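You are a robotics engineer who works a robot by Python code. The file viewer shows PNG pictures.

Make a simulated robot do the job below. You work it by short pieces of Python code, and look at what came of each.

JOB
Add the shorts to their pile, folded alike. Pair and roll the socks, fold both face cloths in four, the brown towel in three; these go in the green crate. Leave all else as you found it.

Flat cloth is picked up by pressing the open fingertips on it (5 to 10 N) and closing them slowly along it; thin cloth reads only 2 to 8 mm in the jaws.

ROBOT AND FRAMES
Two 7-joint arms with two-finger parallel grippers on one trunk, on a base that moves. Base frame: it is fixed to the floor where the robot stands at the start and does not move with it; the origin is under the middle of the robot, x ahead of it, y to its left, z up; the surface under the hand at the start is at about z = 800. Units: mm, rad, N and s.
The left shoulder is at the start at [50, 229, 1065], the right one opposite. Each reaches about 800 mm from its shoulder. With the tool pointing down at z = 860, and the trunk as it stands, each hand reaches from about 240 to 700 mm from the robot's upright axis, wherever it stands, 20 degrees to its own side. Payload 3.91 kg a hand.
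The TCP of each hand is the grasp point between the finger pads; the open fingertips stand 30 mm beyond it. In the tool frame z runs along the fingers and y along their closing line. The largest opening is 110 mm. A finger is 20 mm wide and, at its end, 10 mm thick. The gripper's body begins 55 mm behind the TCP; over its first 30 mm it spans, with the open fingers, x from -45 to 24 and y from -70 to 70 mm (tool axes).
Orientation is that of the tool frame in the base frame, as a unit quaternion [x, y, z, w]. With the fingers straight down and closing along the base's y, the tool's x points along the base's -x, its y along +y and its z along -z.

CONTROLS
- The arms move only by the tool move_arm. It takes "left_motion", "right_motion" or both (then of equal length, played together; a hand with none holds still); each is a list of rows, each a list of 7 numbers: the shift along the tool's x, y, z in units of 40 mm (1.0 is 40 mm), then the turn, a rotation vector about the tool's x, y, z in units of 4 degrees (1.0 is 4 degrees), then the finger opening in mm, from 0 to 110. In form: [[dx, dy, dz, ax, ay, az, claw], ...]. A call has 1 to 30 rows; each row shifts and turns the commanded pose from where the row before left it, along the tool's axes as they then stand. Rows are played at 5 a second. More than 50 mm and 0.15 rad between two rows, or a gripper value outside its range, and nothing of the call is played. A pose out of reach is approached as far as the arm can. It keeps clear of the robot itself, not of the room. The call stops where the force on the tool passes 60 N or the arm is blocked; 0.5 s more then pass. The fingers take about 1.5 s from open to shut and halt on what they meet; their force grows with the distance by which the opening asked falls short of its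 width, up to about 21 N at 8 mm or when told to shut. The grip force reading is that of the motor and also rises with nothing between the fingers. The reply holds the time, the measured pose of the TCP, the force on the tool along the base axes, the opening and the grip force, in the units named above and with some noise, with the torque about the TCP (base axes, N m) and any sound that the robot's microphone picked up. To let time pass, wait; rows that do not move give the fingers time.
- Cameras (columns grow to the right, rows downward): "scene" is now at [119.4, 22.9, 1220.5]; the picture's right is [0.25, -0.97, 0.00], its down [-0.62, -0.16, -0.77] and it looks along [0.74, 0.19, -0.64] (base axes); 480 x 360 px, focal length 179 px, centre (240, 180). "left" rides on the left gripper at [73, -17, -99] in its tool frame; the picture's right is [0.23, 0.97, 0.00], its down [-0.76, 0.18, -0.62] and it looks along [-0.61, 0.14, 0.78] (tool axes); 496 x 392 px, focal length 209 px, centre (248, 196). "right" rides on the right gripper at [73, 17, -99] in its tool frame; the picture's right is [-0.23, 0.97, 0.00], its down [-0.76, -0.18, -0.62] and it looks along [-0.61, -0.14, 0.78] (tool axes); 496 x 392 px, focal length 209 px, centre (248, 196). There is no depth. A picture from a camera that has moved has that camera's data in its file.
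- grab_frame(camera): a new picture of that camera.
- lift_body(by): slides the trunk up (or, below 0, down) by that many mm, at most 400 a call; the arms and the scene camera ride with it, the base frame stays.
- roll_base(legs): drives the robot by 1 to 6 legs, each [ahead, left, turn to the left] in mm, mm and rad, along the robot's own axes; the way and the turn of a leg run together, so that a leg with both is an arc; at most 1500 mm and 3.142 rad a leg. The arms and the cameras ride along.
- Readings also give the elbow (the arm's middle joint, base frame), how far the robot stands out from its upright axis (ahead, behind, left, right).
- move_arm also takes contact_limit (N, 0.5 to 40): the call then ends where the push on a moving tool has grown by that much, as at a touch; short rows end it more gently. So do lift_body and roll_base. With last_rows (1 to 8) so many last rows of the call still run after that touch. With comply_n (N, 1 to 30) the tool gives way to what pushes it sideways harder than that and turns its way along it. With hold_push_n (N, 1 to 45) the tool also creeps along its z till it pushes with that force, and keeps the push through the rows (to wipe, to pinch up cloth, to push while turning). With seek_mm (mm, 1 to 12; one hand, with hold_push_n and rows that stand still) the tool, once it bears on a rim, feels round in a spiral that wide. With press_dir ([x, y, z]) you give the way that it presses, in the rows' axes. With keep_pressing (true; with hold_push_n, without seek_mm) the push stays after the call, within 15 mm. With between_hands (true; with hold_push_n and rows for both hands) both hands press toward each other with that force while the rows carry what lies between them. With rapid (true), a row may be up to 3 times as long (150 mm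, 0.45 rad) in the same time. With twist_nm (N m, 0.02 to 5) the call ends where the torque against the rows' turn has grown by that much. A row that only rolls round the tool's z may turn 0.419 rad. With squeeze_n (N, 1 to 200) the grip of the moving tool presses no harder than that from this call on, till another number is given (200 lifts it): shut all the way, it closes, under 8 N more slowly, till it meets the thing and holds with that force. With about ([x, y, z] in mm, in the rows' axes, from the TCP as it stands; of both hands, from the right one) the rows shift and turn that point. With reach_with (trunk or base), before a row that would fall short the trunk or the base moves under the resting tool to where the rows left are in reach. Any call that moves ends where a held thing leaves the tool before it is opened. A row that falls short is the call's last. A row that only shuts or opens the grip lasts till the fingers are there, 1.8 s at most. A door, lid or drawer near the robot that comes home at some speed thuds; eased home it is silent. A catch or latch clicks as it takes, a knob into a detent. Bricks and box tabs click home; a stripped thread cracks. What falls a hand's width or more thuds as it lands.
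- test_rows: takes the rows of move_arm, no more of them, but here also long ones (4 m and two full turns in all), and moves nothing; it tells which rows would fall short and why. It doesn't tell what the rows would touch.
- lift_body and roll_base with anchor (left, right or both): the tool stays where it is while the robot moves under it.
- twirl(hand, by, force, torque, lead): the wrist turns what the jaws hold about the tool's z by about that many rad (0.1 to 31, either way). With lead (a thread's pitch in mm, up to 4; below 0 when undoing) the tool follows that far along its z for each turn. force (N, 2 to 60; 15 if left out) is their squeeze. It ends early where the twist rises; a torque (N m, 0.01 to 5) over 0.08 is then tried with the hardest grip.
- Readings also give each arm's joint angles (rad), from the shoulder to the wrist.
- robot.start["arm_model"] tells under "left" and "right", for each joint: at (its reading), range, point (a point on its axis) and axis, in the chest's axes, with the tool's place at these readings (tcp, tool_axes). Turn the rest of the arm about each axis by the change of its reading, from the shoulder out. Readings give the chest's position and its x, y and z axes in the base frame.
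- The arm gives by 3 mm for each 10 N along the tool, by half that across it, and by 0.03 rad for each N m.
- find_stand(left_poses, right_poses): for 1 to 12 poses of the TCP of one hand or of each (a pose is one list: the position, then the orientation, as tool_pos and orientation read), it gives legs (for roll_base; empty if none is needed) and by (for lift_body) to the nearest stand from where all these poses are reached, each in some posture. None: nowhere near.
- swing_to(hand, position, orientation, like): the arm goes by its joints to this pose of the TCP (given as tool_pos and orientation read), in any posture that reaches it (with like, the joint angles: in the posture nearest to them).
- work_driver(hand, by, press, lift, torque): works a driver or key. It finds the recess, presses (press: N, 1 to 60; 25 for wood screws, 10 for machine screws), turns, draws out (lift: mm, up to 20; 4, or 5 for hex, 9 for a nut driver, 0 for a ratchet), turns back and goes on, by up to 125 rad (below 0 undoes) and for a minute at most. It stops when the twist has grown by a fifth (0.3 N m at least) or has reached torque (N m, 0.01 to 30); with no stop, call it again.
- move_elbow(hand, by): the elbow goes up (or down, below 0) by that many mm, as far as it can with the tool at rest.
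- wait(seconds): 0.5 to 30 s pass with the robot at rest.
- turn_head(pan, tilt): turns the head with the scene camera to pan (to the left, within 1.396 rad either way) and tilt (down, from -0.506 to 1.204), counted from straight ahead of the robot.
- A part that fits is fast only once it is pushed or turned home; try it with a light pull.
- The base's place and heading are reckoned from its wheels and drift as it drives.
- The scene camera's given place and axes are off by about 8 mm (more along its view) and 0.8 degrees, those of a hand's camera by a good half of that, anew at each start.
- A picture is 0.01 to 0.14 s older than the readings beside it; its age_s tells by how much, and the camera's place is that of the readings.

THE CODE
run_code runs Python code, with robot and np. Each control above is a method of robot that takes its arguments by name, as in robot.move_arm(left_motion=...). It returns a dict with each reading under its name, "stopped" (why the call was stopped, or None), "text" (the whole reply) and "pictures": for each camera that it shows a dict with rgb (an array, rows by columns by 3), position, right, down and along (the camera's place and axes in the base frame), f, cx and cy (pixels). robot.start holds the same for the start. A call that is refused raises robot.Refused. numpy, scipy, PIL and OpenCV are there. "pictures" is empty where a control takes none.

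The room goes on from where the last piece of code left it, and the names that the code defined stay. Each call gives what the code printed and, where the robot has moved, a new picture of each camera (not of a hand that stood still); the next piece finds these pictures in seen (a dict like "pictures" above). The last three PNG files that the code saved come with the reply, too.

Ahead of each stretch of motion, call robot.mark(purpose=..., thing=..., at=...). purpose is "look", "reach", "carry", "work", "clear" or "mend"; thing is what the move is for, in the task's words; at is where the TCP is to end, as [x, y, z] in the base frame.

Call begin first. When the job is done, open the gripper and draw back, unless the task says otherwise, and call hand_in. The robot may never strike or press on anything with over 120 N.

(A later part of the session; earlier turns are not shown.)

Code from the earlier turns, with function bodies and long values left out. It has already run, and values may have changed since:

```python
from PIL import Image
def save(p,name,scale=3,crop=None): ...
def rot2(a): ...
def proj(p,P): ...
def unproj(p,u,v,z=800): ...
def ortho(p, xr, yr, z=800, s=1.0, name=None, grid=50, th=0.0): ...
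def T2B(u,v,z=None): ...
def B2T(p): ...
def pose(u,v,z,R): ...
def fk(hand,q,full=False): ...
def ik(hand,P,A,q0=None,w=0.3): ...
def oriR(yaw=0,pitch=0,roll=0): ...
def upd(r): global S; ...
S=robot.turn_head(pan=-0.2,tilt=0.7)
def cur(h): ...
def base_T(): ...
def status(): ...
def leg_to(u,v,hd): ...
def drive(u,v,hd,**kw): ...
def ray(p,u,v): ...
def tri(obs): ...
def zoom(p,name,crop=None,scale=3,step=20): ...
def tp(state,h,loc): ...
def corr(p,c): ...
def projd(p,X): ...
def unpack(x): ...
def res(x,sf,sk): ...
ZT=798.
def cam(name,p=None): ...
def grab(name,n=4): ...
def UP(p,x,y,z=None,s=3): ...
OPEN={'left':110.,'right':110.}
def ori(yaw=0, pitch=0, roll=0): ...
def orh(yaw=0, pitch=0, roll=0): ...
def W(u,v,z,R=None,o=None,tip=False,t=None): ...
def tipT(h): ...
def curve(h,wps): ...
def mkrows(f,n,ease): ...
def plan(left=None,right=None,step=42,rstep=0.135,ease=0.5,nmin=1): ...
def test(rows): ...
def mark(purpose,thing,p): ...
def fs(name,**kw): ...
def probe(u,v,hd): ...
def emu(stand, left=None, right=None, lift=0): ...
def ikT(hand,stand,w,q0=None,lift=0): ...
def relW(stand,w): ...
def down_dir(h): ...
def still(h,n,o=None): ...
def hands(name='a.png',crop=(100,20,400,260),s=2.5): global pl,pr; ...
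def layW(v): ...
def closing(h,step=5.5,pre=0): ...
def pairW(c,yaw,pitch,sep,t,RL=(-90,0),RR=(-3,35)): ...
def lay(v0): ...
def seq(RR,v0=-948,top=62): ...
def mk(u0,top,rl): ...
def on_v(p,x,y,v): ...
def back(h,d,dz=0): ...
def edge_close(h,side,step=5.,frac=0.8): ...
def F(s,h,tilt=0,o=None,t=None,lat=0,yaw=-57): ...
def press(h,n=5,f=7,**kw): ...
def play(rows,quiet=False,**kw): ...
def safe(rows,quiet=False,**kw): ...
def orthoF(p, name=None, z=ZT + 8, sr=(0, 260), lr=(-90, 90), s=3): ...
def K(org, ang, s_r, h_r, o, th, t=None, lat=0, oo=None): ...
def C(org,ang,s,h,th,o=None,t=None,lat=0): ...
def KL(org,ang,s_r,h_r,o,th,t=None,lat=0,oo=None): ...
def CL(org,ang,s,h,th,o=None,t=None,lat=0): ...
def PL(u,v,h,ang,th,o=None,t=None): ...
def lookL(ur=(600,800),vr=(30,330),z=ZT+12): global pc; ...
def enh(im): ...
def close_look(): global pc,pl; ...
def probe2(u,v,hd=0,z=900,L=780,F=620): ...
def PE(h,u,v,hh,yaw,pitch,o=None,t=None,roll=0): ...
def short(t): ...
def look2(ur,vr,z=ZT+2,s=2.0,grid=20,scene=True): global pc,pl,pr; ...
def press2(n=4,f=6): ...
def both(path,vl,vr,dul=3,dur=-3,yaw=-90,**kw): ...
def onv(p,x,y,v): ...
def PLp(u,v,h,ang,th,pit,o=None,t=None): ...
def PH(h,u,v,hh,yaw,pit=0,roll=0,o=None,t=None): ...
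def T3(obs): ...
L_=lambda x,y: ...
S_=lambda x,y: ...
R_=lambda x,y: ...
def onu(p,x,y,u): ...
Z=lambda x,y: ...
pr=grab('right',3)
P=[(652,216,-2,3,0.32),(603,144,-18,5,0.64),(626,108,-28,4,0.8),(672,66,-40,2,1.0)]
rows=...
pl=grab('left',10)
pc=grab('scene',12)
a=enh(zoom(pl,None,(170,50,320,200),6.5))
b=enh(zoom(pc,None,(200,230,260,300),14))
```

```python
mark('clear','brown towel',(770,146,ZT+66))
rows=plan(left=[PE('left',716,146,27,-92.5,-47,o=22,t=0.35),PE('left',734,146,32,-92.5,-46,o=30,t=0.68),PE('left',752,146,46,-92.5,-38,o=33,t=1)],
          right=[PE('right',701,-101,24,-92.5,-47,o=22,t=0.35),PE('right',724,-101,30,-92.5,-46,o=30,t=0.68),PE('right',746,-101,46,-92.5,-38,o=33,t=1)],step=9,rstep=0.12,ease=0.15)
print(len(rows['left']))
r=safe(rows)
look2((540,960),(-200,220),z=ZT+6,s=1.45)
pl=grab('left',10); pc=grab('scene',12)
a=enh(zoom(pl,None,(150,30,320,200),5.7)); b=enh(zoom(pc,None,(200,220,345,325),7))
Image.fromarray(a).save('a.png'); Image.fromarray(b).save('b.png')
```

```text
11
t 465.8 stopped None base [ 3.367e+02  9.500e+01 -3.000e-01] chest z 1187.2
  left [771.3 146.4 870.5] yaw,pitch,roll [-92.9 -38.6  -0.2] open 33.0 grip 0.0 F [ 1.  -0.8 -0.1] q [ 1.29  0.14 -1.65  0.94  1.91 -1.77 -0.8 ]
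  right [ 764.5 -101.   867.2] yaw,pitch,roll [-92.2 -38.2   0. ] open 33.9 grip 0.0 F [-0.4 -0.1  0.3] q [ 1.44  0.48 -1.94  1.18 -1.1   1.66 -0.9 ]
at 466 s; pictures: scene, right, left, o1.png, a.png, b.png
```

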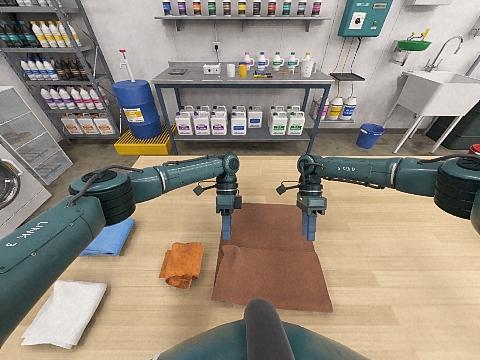

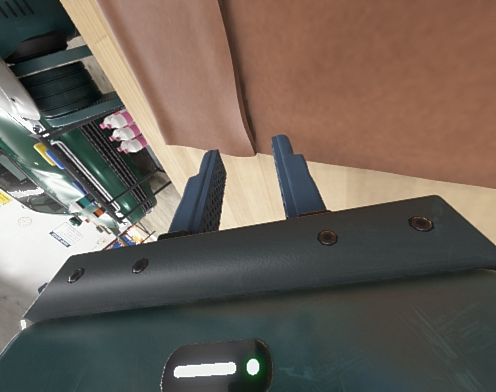

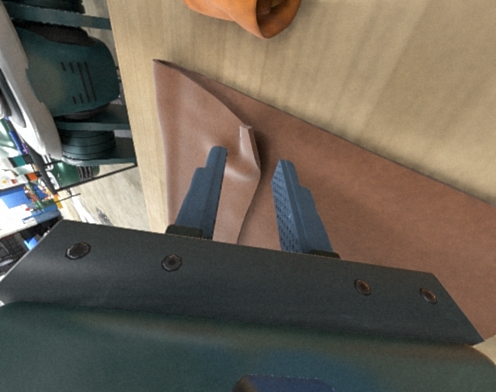

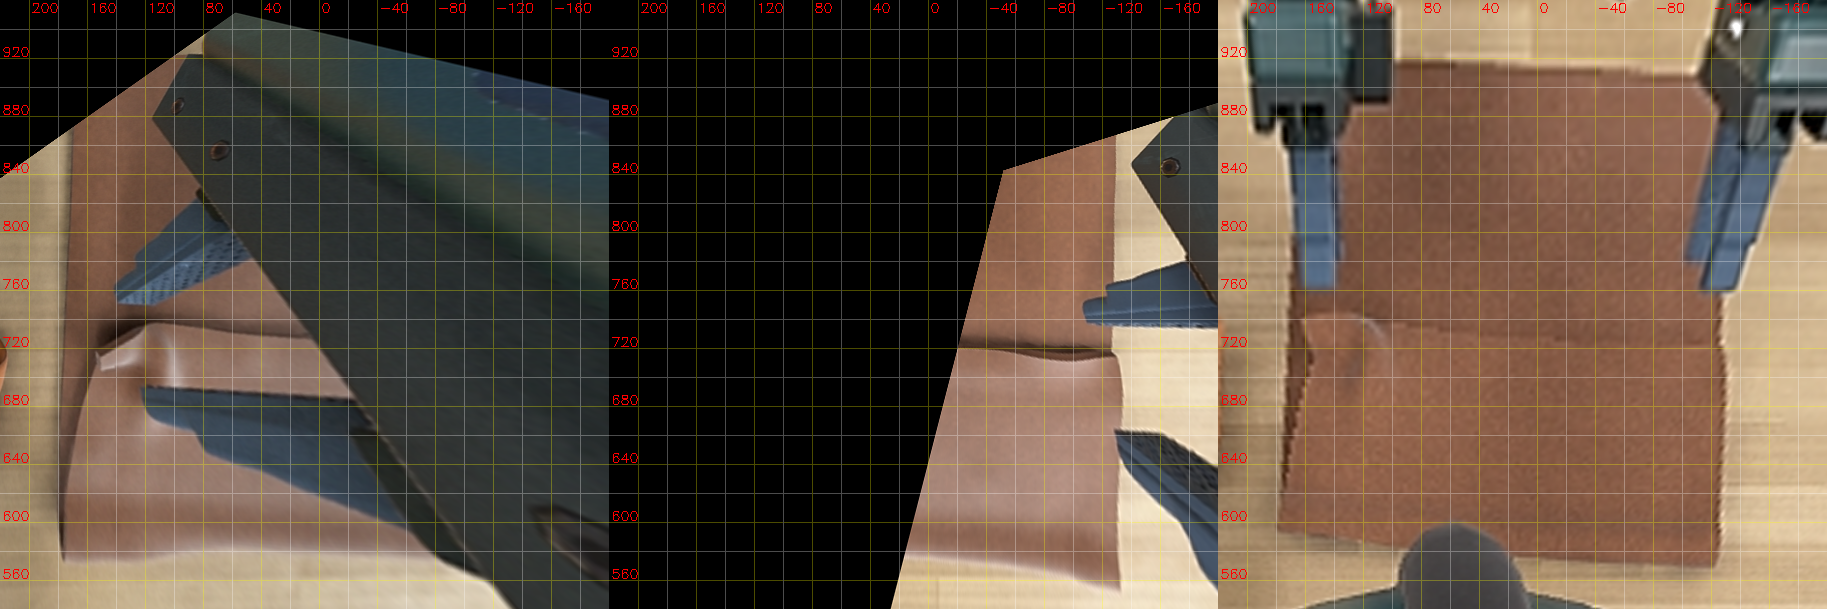

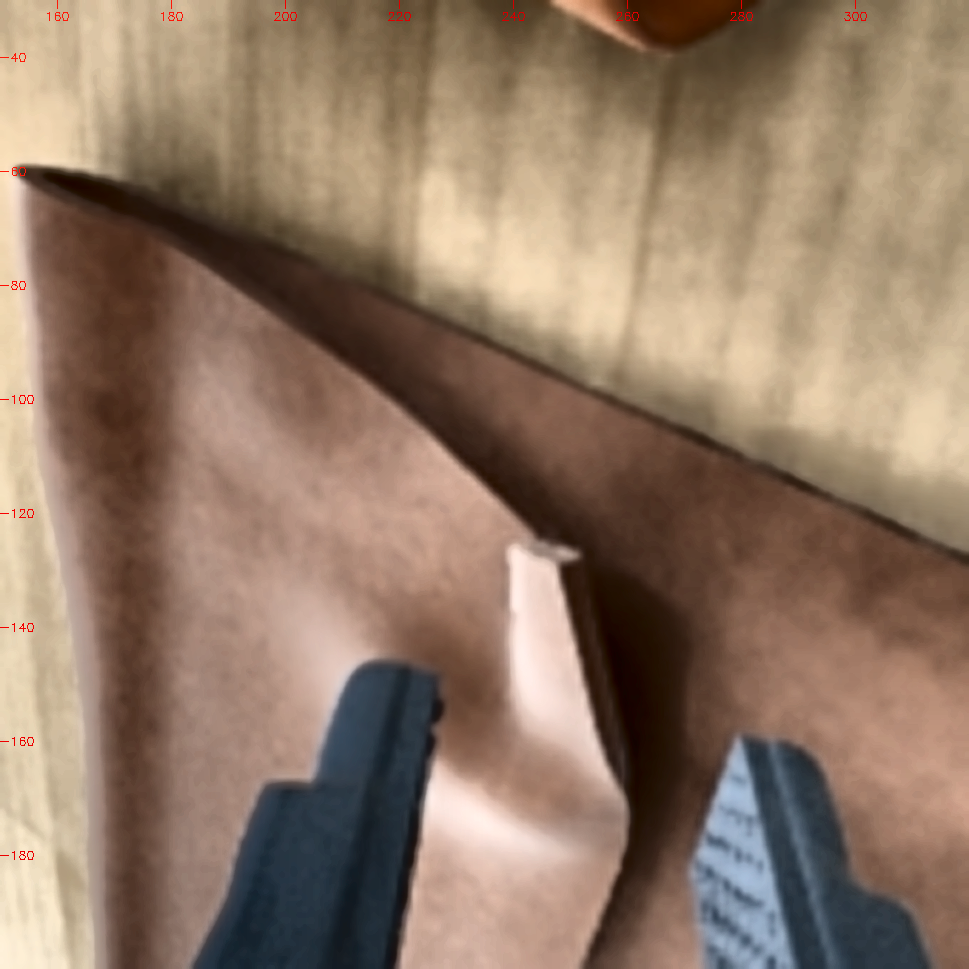

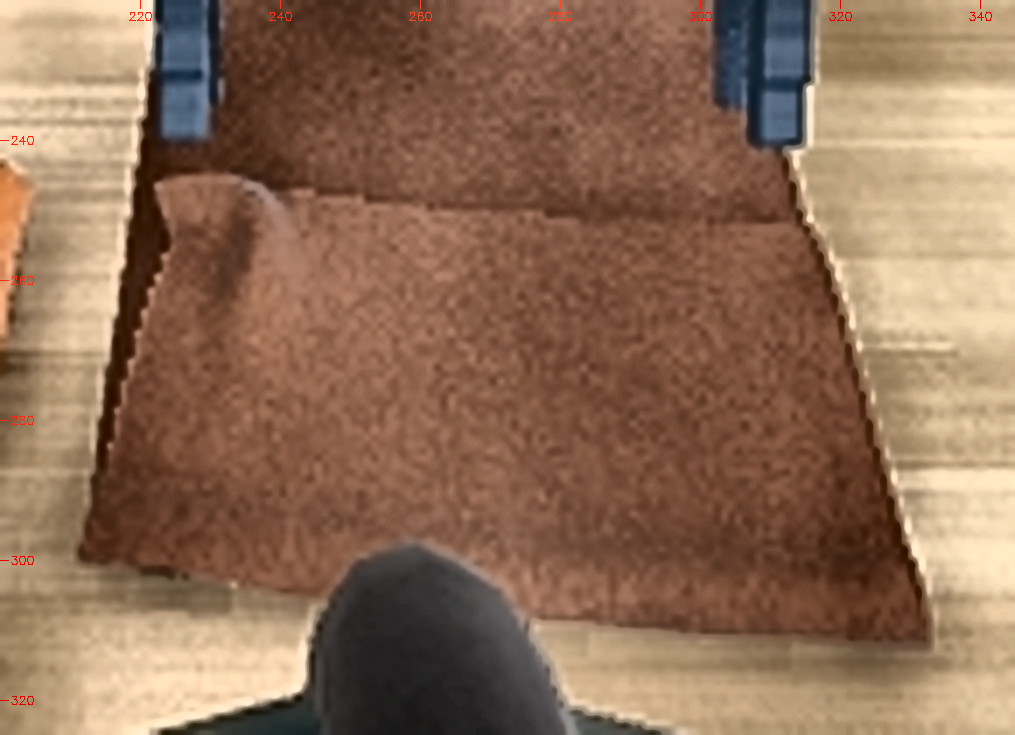

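```python
mark('work','brown towel: smooth the corner',(775,170,ZT+43))
rows=plan(left=[PE('left',705,136,46,-90,-14,o=30,t=0.3),PE('left',680,134,15,-88,7,o=28,t=0.55),PE('left',715,146,12.5,-88,7,o=28,t=0.72),PE('left',772,170,12.5,-88,7,o=28,t=1)],step=14,rstep=0.13,ease=0.3)
print(len(rows['left']))
r=safe(rows,quiet=True)
mark('reach','brown towel: far corners',(912,141,ZT+72))
rows=plan(left=[PE('left',820,163,42,-90,3,o=32,t=0.4),PE('left',912,141,40,-93,-2,o=33,t=1)],
          right=[PE('right',820,-105,58,-93,-20,o=33,t=0.45),PE('right',896,-109,40,-93,-3,o=33,t=1)],step=28,rstep=0.12,ease=0.4)
print(len(rows['left']))
r=safe(rows)
look2((540,960),(-200,220),z=ZT+4,s=1.5)
Image.fromarray(enh(zoom(pc,None,(200,190,350,325),7))).save('b.png')
Image.fromarray(enh(zoom(pl,None,(0,0,300,240),3.5))).save('a.png')
```

```text
23
7
t 472.7 stopped None base [ 3.367e+02  9.510e+01 -3.000e-01] chest z 1187.3
  left [913.2 139.8 871.7] yaw,pitch,roll [-93.2  -2.1  -0.1] open 33.0 grip 0.0 F [-0.   0.2  0.6] q [ 1.39  0.06 -1.69  0.77  1.56 -1.38 -0.9 ]
  right [ 897.8 -108.9  866.8] yaw,pitch,roll [-92.9  -3.   -0. ] open 33.9 grip 0.1 F [-0.3  0.4  0.3] q [ 1.51  0.46 -1.94  1.09 -1.4   1.24 -0.92]
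at 473 s; pictures: scene, right, left, o1.png, b.png, a.png
```

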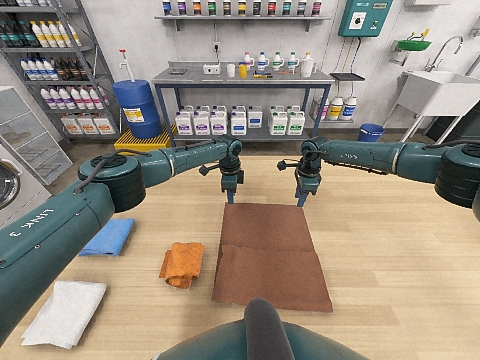

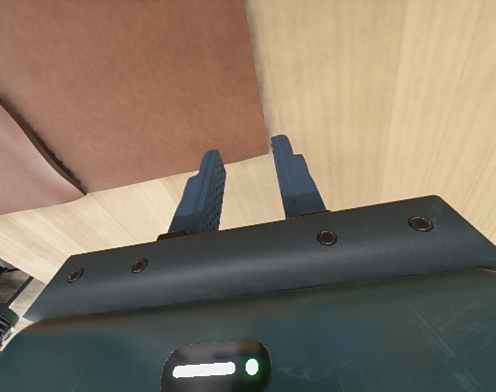

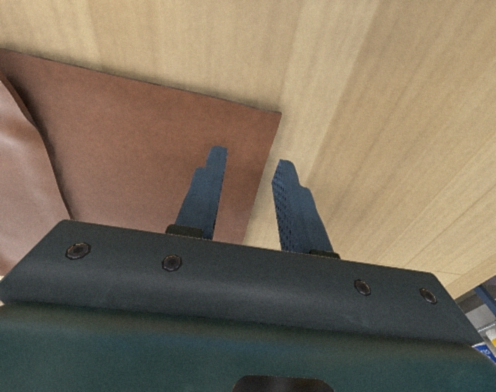

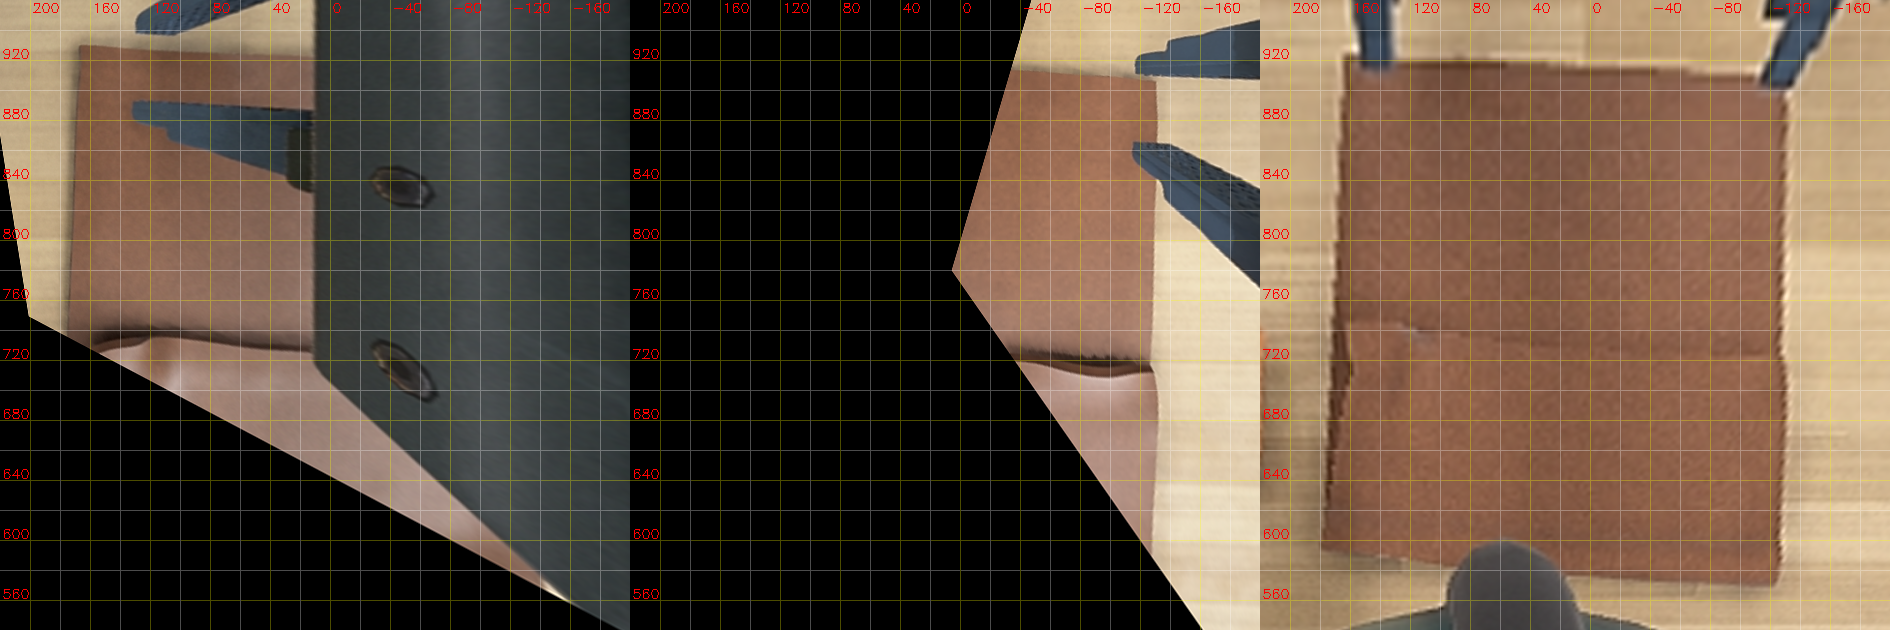

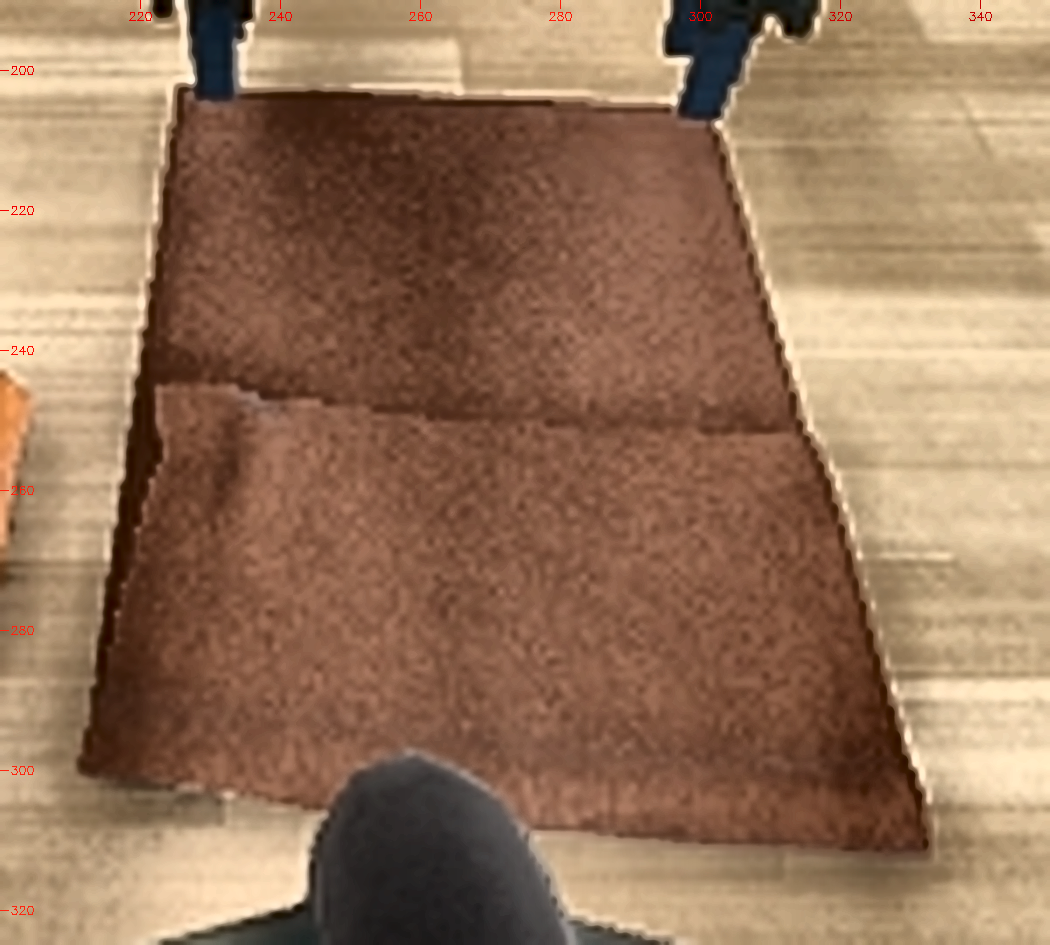

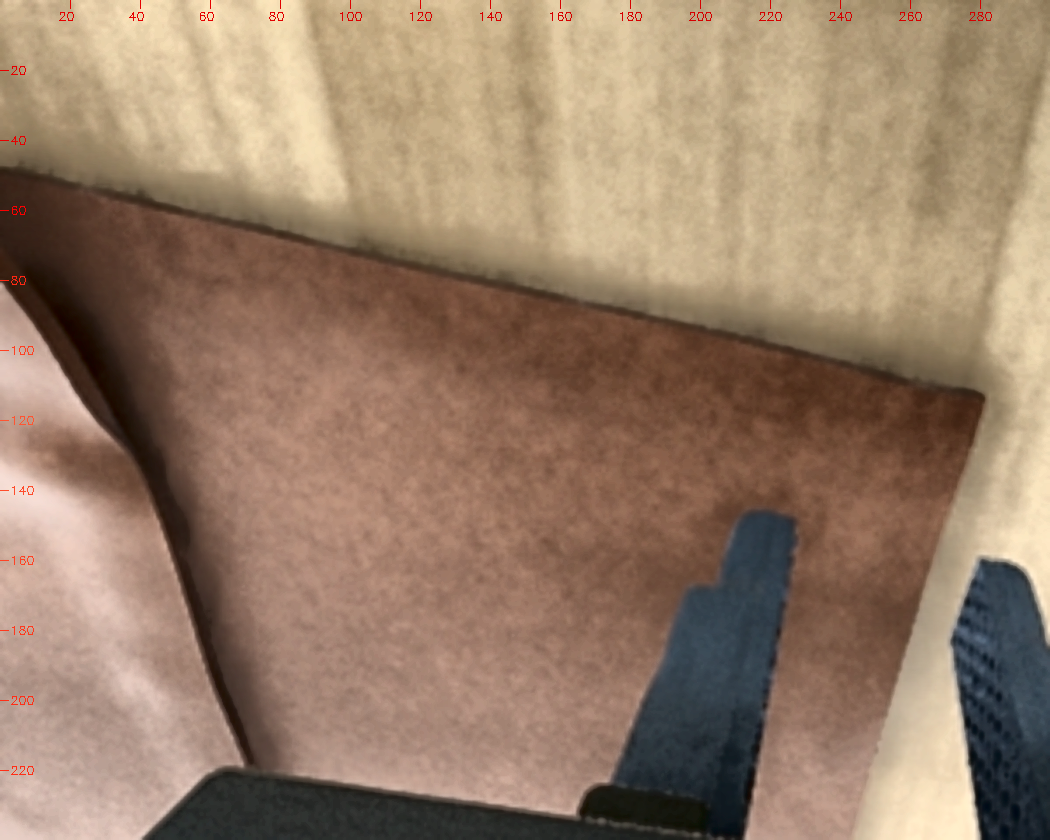

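```python
def edge_close(h,side,step=5.,frac=0.8):
    o=OPEN[h]; rows=[]
    while o-step>9: o-=step; rows.append([0,side*frac*step/2/40,0,0,0,0,float(o)])
    rows+=[[0,0,0,0,0,0,0.],[0,0,0,0,0,0,0.]]
    return rows
rows=plan(left=[PE('left',917,139,4,-93,-3,o=33)],right=[PE('right',897,-104,4,-93,-3,o=33)],step=16)
r=safe(rows,quiet=True)
mark('work','brown towel: pinch the far corners',(908,139,ZT+33))
press2()
r=play({h:edge_close(h,-1,5,0.9) for h in ('left','right')},hold_push_n=6)
print(tipT('left'),tipT('right'))
hands(crop=(150,70,350,230),s=4)
```

```text
pressed left [916.7 139.7 803.1] [-0.3, -0.5, 6.7]
pressed right [ 896.8 -104.   797.9] [0.9, -0.2, 5.5]
t 477.4 stopped None base [336.7  95.   -0.5] chest z 1187.3
  left [908.9 139.3 833.7] yaw,pitch,roll [-93.   -2.7   0. ] open 4.4 grip 20.8 F [ 0.4 -0.7  5.7] q [ 1.31  0.01 -1.69  0.68  1.53 -1.33 -0.94]
  right [ 889.1 -103.1  828.7] yaw,pitch,roll [-93.   -3.1   0.1] open 4.4 grip 20.6 F [-1.1  0.9  7. ] q [ 1.44  0.44 -1.95  1.07 -1.43  1.18 -0.9 ]
[907.49401003 139.26309596 803.7334186 ] [ 887.51995156 -103.00536699  798.74379059]
at 477 s; pictures: scene, right, left, a.png
```

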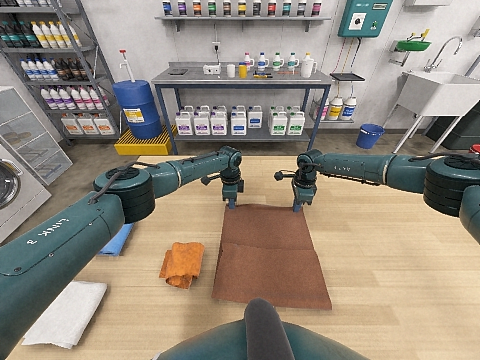

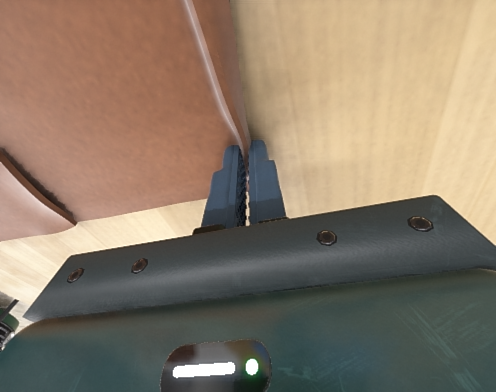

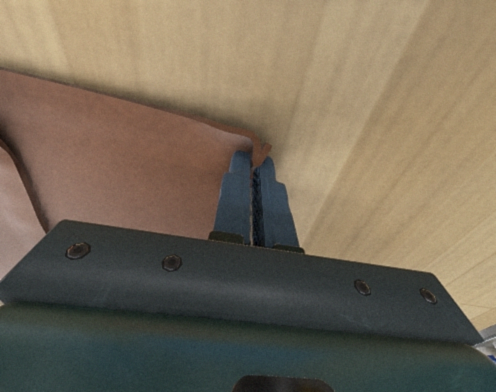

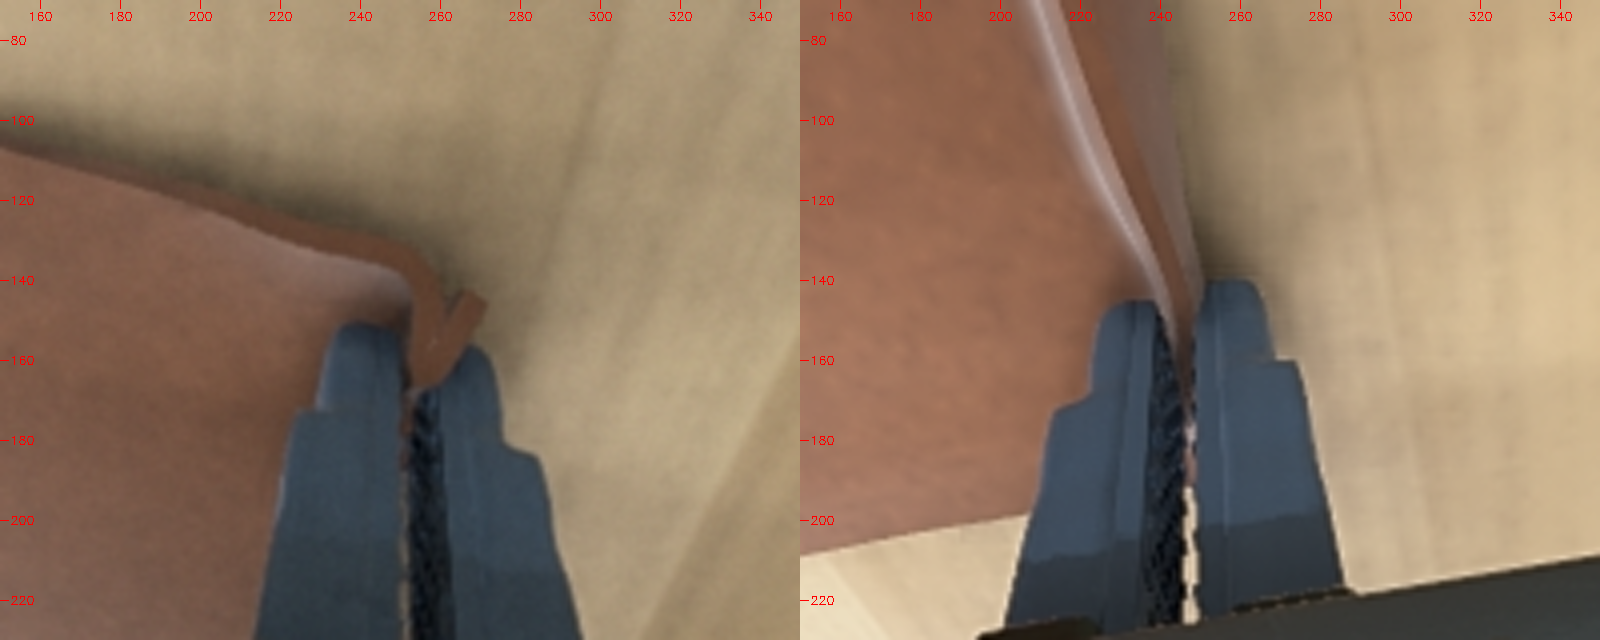

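```python
mark('work','brown towel: fold in three',(660,148,ZT+100))
P=[(890,28,0,0.22),(862,80,10,0.62),(835,112,20,1.0)]
rows=plan(left=[PE('left',u+10,139+(897-u)*0.04,h,-93,p,o=0,t=t) for u,h,p,t in P],right=[PE('right',u-10,-103+(897-u)*0.04,h,-93,p,o=0,t=t) for u,h,p,t in P],step=22,rstep=0.1,ease=0.4)
r=safe(rows,quiet=True)
r=drive(232,100,-0.5)
print(tipT('left'),tipT('right'))
look2((540,860),(-200,220),z=ZT+5,s=1.5)
```

```text
t 481.2 stopped None base [225.6 100.6  -0.7] chest z 1188.6
  left [727.9 144.7 938.2] yaw,pitch,roll [-93.1  19.8  -0.2] open 4.2 grip 21.0 F [ 0.1 -0.2 -0.9] q [ 1.54  0.39 -1.76  1.7   1.17 -1.3  -0.22]
  right [707.  -98.  934.6] yaw,pitch,roll [-93.2  19.9   0.1] open 4.4 grip 20.9 F [0.2 1.  0.1] q [ 1.74  0.8  -2.03  1.94 -1.94  1.08 -0.26]
[738.11068473 144.62456829 909.98024993] [717.27279143 -97.94219541 906.39843976]
at 481 s; pictures: scene, right, left, o1.png
```

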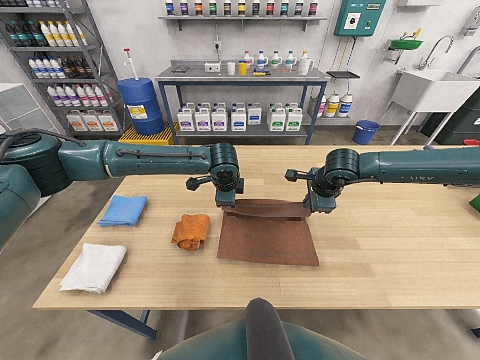

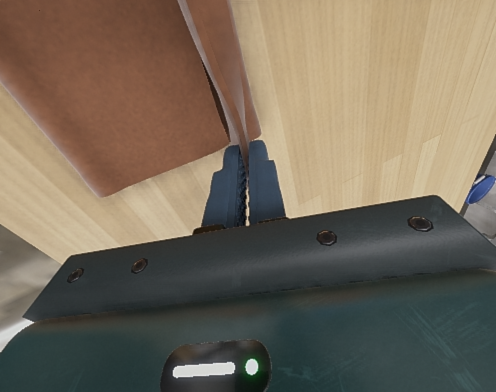

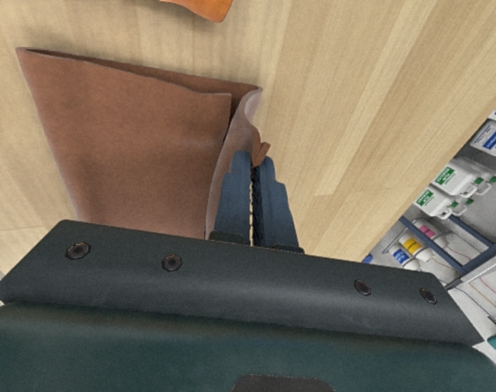

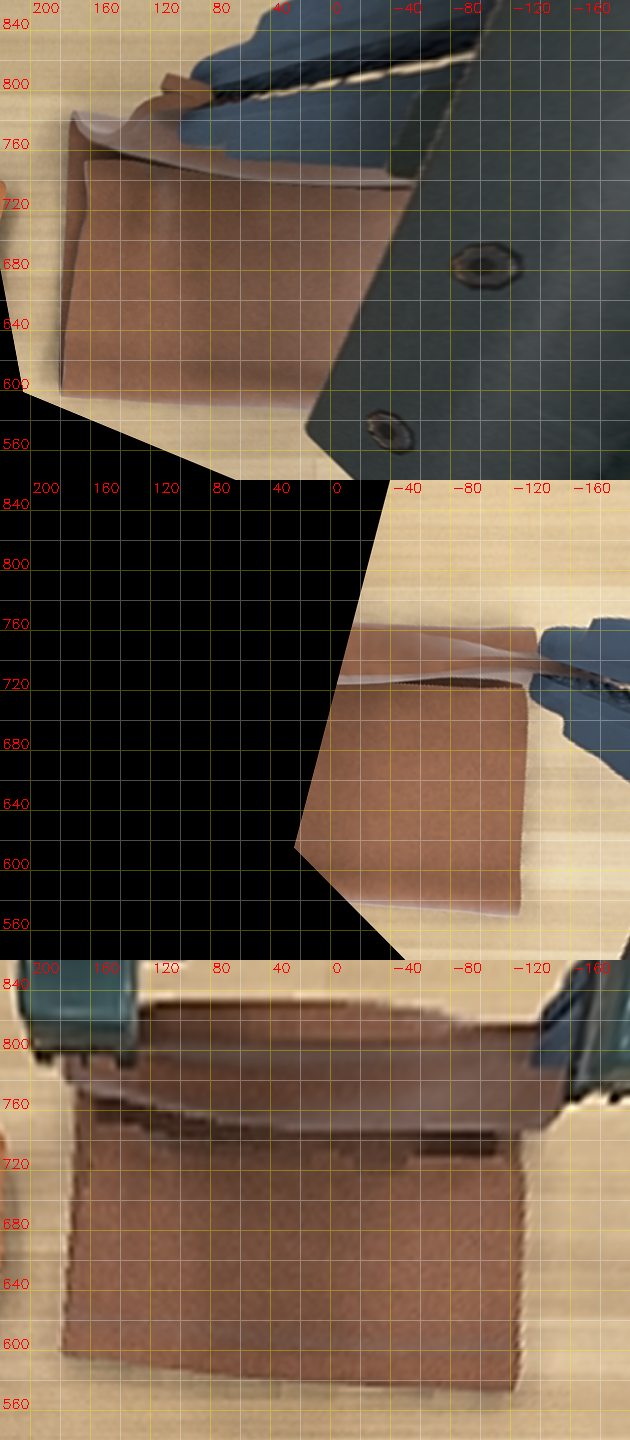

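```python
rows=plan(left=[PE('left',690,146,88,-93.5,38,o=0,t=0.36),PE('left',650,148,54,-94,47,o=0,t=0.72),PE('left',622,149,24,-94,48,o=0,t=1)],
          right=[PE('right',668,-96,88,-93.5,38,o=0,t=0.36),PE('right',627,-94.5,54,-94,47,o=0,t=0.72),PE('right',598,-93.5,24,-94,48,o=0,t=1)],step=16,rstep=0.1)
print(len(rows['left']))
r=safe(rows)
look2((540,860),(-200,220),z=ZT+8,s=1.5)
a=enh(zoom(pl,None,(170,50,370,200),4.5)); b=enh(zoom(pr,None,(150,40,350,190),4.5))
Image.fromarray(np.hstack([a,b])).save('a.png')
```

```text
13
Traceback (most recent call last):
  File "code155", line 4, in <module>
    r=safe(rows)
  File "code55", line 19, in safe
    if 'every row' not in txt: raise RuntimeError(txt)
                               ^^^^^^^^^^^^^^^^^^^^^^^
RuntimeError: right hand would fall short: row 8, 9, 10, 11, 13 (row 8: joint 3, 5 at its end (1 is at the shoulder); short by 17.0 mm and 0.052 rad; another posture of the arm reaches the last pose; with reach_with the robot looks for a place from which the rows are in reach)
at 481 s; pictures: scene
```

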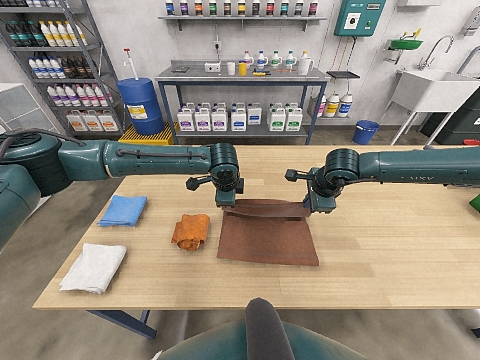

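```python
def rr(p,roll=0): return [PE('right',668,-96,88,-93.5,min(p,32),o=0,t=0.3,roll=roll*0.6),PE('right',627,-94.5,54,-94,p-2,o=0,t=0.6,roll=roll),PE('right',598,-93.5,24,-94,p,o=0,t=0.82,roll=roll),PE('right',572,-93.5,38,-94,p-3,o=30,t=1,roll=roll)]
for p,roll in [(44,0),(40,0),(36,0),(32,0),(46,8),(46,15)]:
    rows=plan(right=rr(p,roll),step=16,rstep=0.1)
    print(p,roll,short(robot.test_rows(right_motion=rows['right'])['text']))
```

```text
44 0 right hand would fall short: row 10, 11, 12, 13 (row 10: joint 5 at its end (1 is at the shoulder); short by 13.0 mm and 0.035 rad; another posture of the arm reaches the last pose; with reach_with the robot looks for a place from which the rows are in reach)
40 0 right hand would fall short: row 11, 12, 13 (row 11: joint 3, 5 at its end (1 is at the shoulder); short by 9.0 mm and 0.017 rad; another posture of the arm reaches the last pose; with reach_with the robot looks for a place from which the rows are in reach)
36 0 right hand would fall short: row 13 (row 13: joint 3, 5 at its end (1 is at the shoulder); short by 9.0 mm and 0.017 rad; another posture of the arm reaches the last pose; with reach_with the robot looks for a place from which the rows are in reach)
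32 0 every row is in reach
46 8 right hand would fall short: row 9, 10, 11, 12, 13 (row 9: joint 5 at its end (1 is at the shoulder); short by 7.0 mm and 0.017 rad; another posture of the arm reaches the last pose; with reach_with the robot looks for a place from which the rows are in reach)
46 15 every row is in reach
at 481 s; pictures: scene
```

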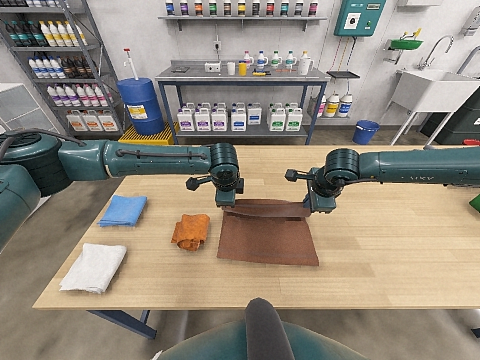

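```python
rows=plan(left=[PE('left',690,146,88,-93.5,36,o=0,t=0.36),PE('left',650,148,54,-94,45,o=0,t=0.72),PE('left',621,149,23,-94,46,o=0,t=1)],
          right=[PE('right',668,-96,88,-93.5,30,o=0,t=0.36),PE('right',627,-94.5,54,-94,35,o=0,t=0.72),PE('right',597,-93.5,22,-94,37,o=0,t=1,roll=3)],step=16,rstep=0.1)
print(len(rows['left']))
r=safe(rows)
look2((540,860),(-200,220),z=ZT+8,s=1.5)
a=enh(zoom(pl,None,(170,50,370,200),4.5)); b=enh(zoom(pr,None,(150,40,350,190),4.5))
Image.fromarray(np.hstack([a,b])).save('a.png')
```

```text
13
Traceback (most recent call last):
  File "code157", line 4, in <module>
    r=safe(rows)
  File "code55", line 19, in safe
    if 'every row' not in txt: raise RuntimeError(txt)
                               ^^^^^^^^^^^^^^^^^^^^^^^
RuntimeError: right hand would fall short: row 11, 12, 13 (row 11: joint 5 at its end (1 is at the shoulder); short by 5.0 mm and 0.017 rad; another posture of the arm reaches the last pose; with reach_with the robot looks for a place from which the rows are in reach)
at 481 s; pictures: scene
```

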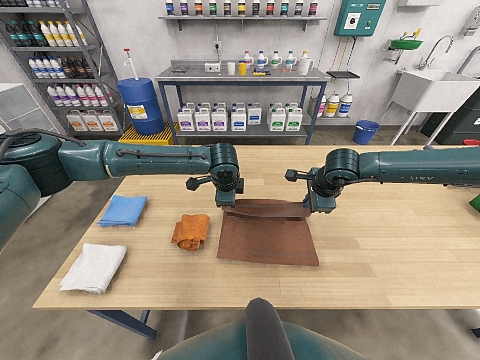

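```python
Lw=[PE('left',690,146,88,-93.5,36,o=0,t=0.36),PE('left',650,148,54,-94,45,o=0,t=0.72),PE('left',621,149,23,-94,46,o=0,t=1)]
for p,ro in [(43,12),(43,15),(40,12),(38,12),(34,8),(30,0)]:
    rows=plan(left=Lw,right=[PE('right',668,-96,88,-93.5,min(p,32),o=0,t=0.36,roll=ro*0.6),PE('right',627,-94.5,54,-94,p-2,o=0,t=0.72,roll=ro),PE('right',597,-93.5,23,-94,p,o=0,t=1,roll=ro)],step=16,rstep=0.1)
    if 'every row' in robot.test_rows(**{h+'_motion':r for h,r in rows.items()})['text']: break
print(p,ro,len(rows['left']))
r=safe(rows)
look2((540,860),(-200,220),z=ZT+8,s=1.5)
a=enh(zoom(pl,None,(170,50,370,200),4.5)); b=enh(zoom(pr,None,(150,40,350,190),4.5))
Image.fromarray(np.hstack([a,b])).save('a.png')
```

```text
43 15 13
t 485.2 stopped None base [225.2 100.6  -0.7] chest z 1188.8
  left [598.9 148.4 845.4] yaw,pitch,roll [-93.9  45.7  -0.1] open 4.0 grip 21.2 F [0.2 0.6 0.1] q [ 1.28  0.32 -2.12  2.12  0.26 -1.6   0.48]
  right [ 577.  -101.2  841.6] yaw,pitch,roll [-94.   43.1  15. ] open 4.4 grip 20.8 F [ 0.8  1.4 -0.1] q [-0.38  0.62 -0.25  2.33 -2.86  0.96 -0.98]
at 486 s; pictures: scene, right, left, o1.png, a.png
```

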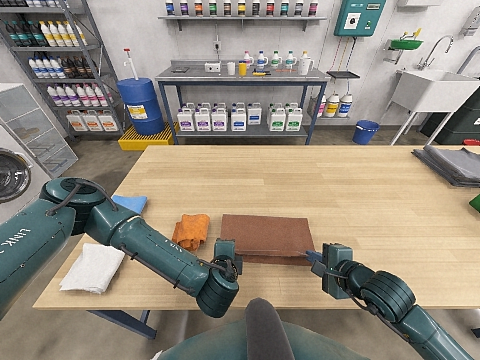

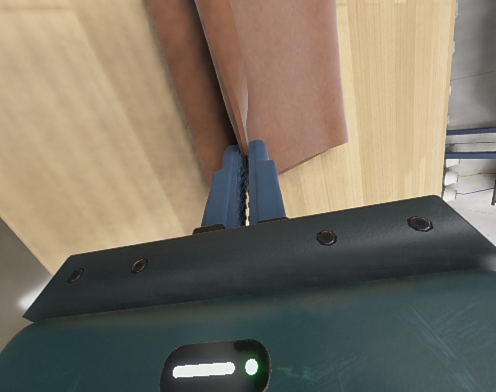

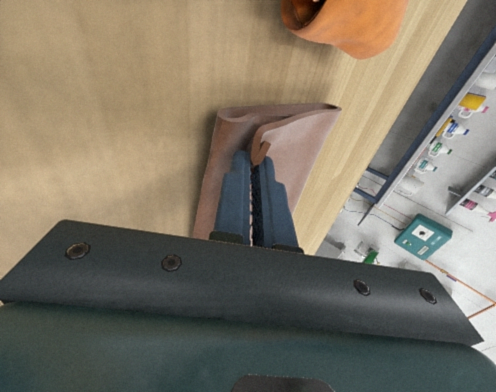

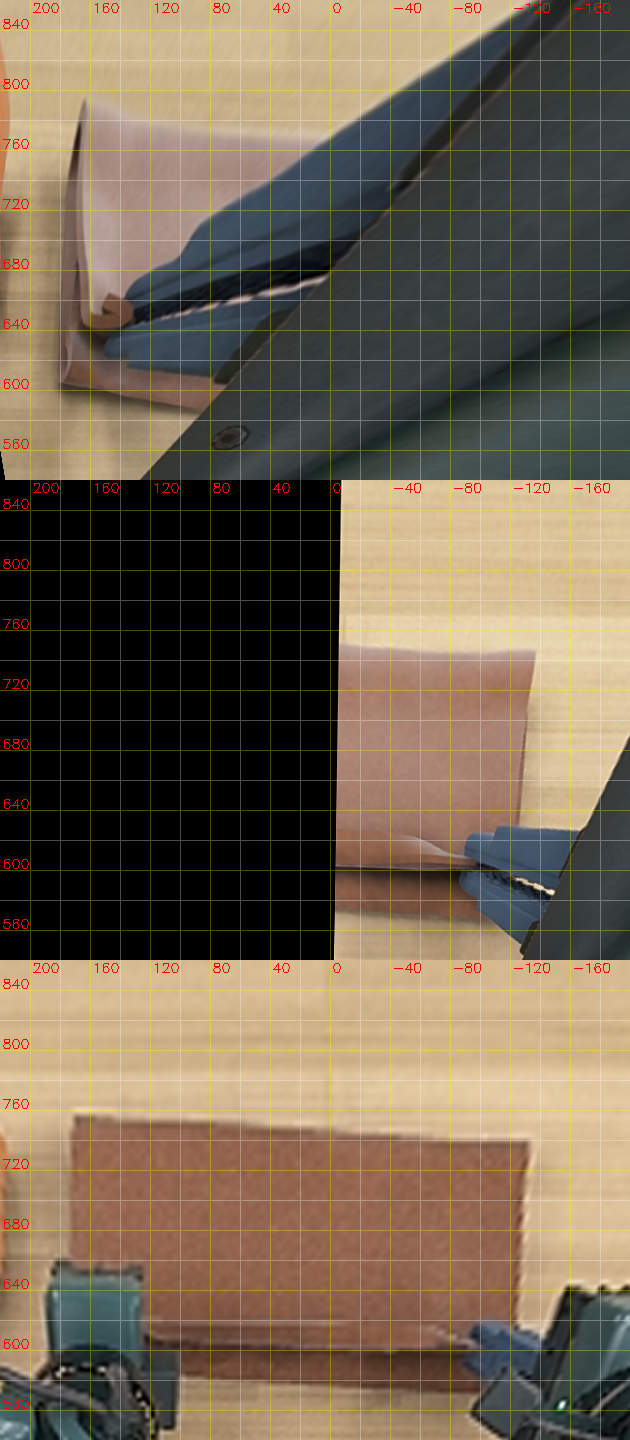

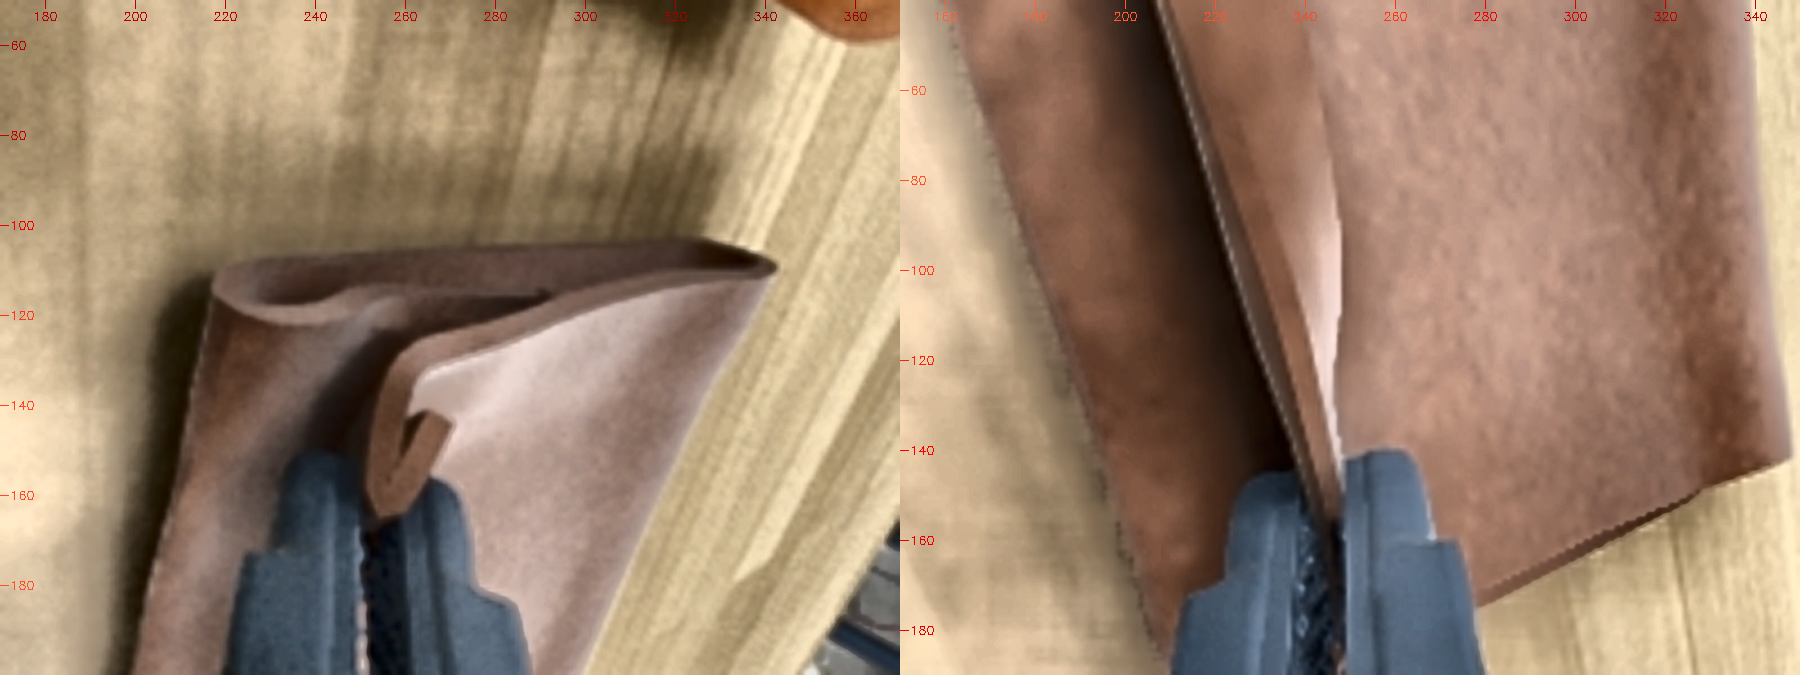

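```python
print(B2T(np.array(S['right_elbow'])).round(),B2T(np.array(S['left_elbow'])).round(), S['stands out'])
Lw=[PE('left',626,149,30,-94,45,o=24,t=0.33),PE('left',598,149,36,-94,44,o=32,t=0.68),PE('left',590,149,58,-94,30,o=34,t=1)]
Rw=[PE('right',602,-93.5,30,-94,42,o=24,t=0.33,roll=15),PE('right',574,-95,36,-94,41,o=32,t=0.68,roll=15),PE('right',568,-98,58,-94,28,o=34,t=1,roll=12)]
rows=plan(left=Lw,right=Rw,step=10,rstep=0.12,ease=0.15)
print(robot.test_rows(**{h+'_motion':r for h,r in rows.items()})['text'])
```

```text
[ 196. -306.  945.] [ 562.  408. 1094.] [400.0, 300.0, 380.0, 480.0]
every row is in reach
at 489 s; pictures: scene
```

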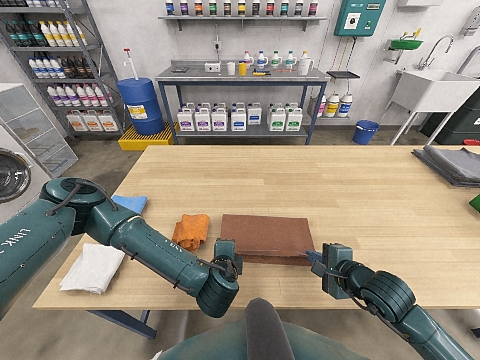

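```python
mark('clear','brown towel',(575,149,ZT+85))
Lw=[PE('left',623,149,26,-94,45,o=17,t=0.28),PE('left',590,149,29,-94,44,o=20,t=0.68),PE('left',584,149,56,-94,30,o=30,t=1)]
Rw=[PE('right',599,-93.5,26,-94,42,o=17,t=0.28,roll=15),PE('right',566,-95,29,-94,41,o=20,t=0.68,roll=15),PE('right',562,-98,56,-94,28,o=30,t=1,roll=12)]
rows=plan(left=Lw,right=Rw,step=9,rstep=0.12,ease=0.15)
print(len(rows['left']))
r=safe(rows)
look2((540,860),(-200,220),z=ZT+10,s=1.5)
a=enh(zoom(pl,None,(150,20,390,200),3.8)); b=enh(zoom(pr,None,(150,10,390,190),3.8))
Image.fromarray(np.hstack([a,b])).save('a.png')
```

```text
14
t 492.6 stopped None base [225.2 100.6  -0.7] chest z 1188.3
  left [568.7 148.8 883.6] yaw,pitch,roll [-94.   30.3   0.3] open 31.2 grip 0.1 F [ 0.3  1.2 -0.3] q [ 1.35  0.39 -1.94  2.24  0.64 -1.58  0.36]
  right [ 548.4 -104.3  879.8] yaw,pitch,roll [-94.   27.9  12.1] open 29.9 grip 0.1 F [ 0.2  0.3 -0.1] q [-0.22  0.66 -0.23  2.48 -2.66  1.46 -0.88]
at 493 s; pictures: scene, right, left, o1.png, a.png
```

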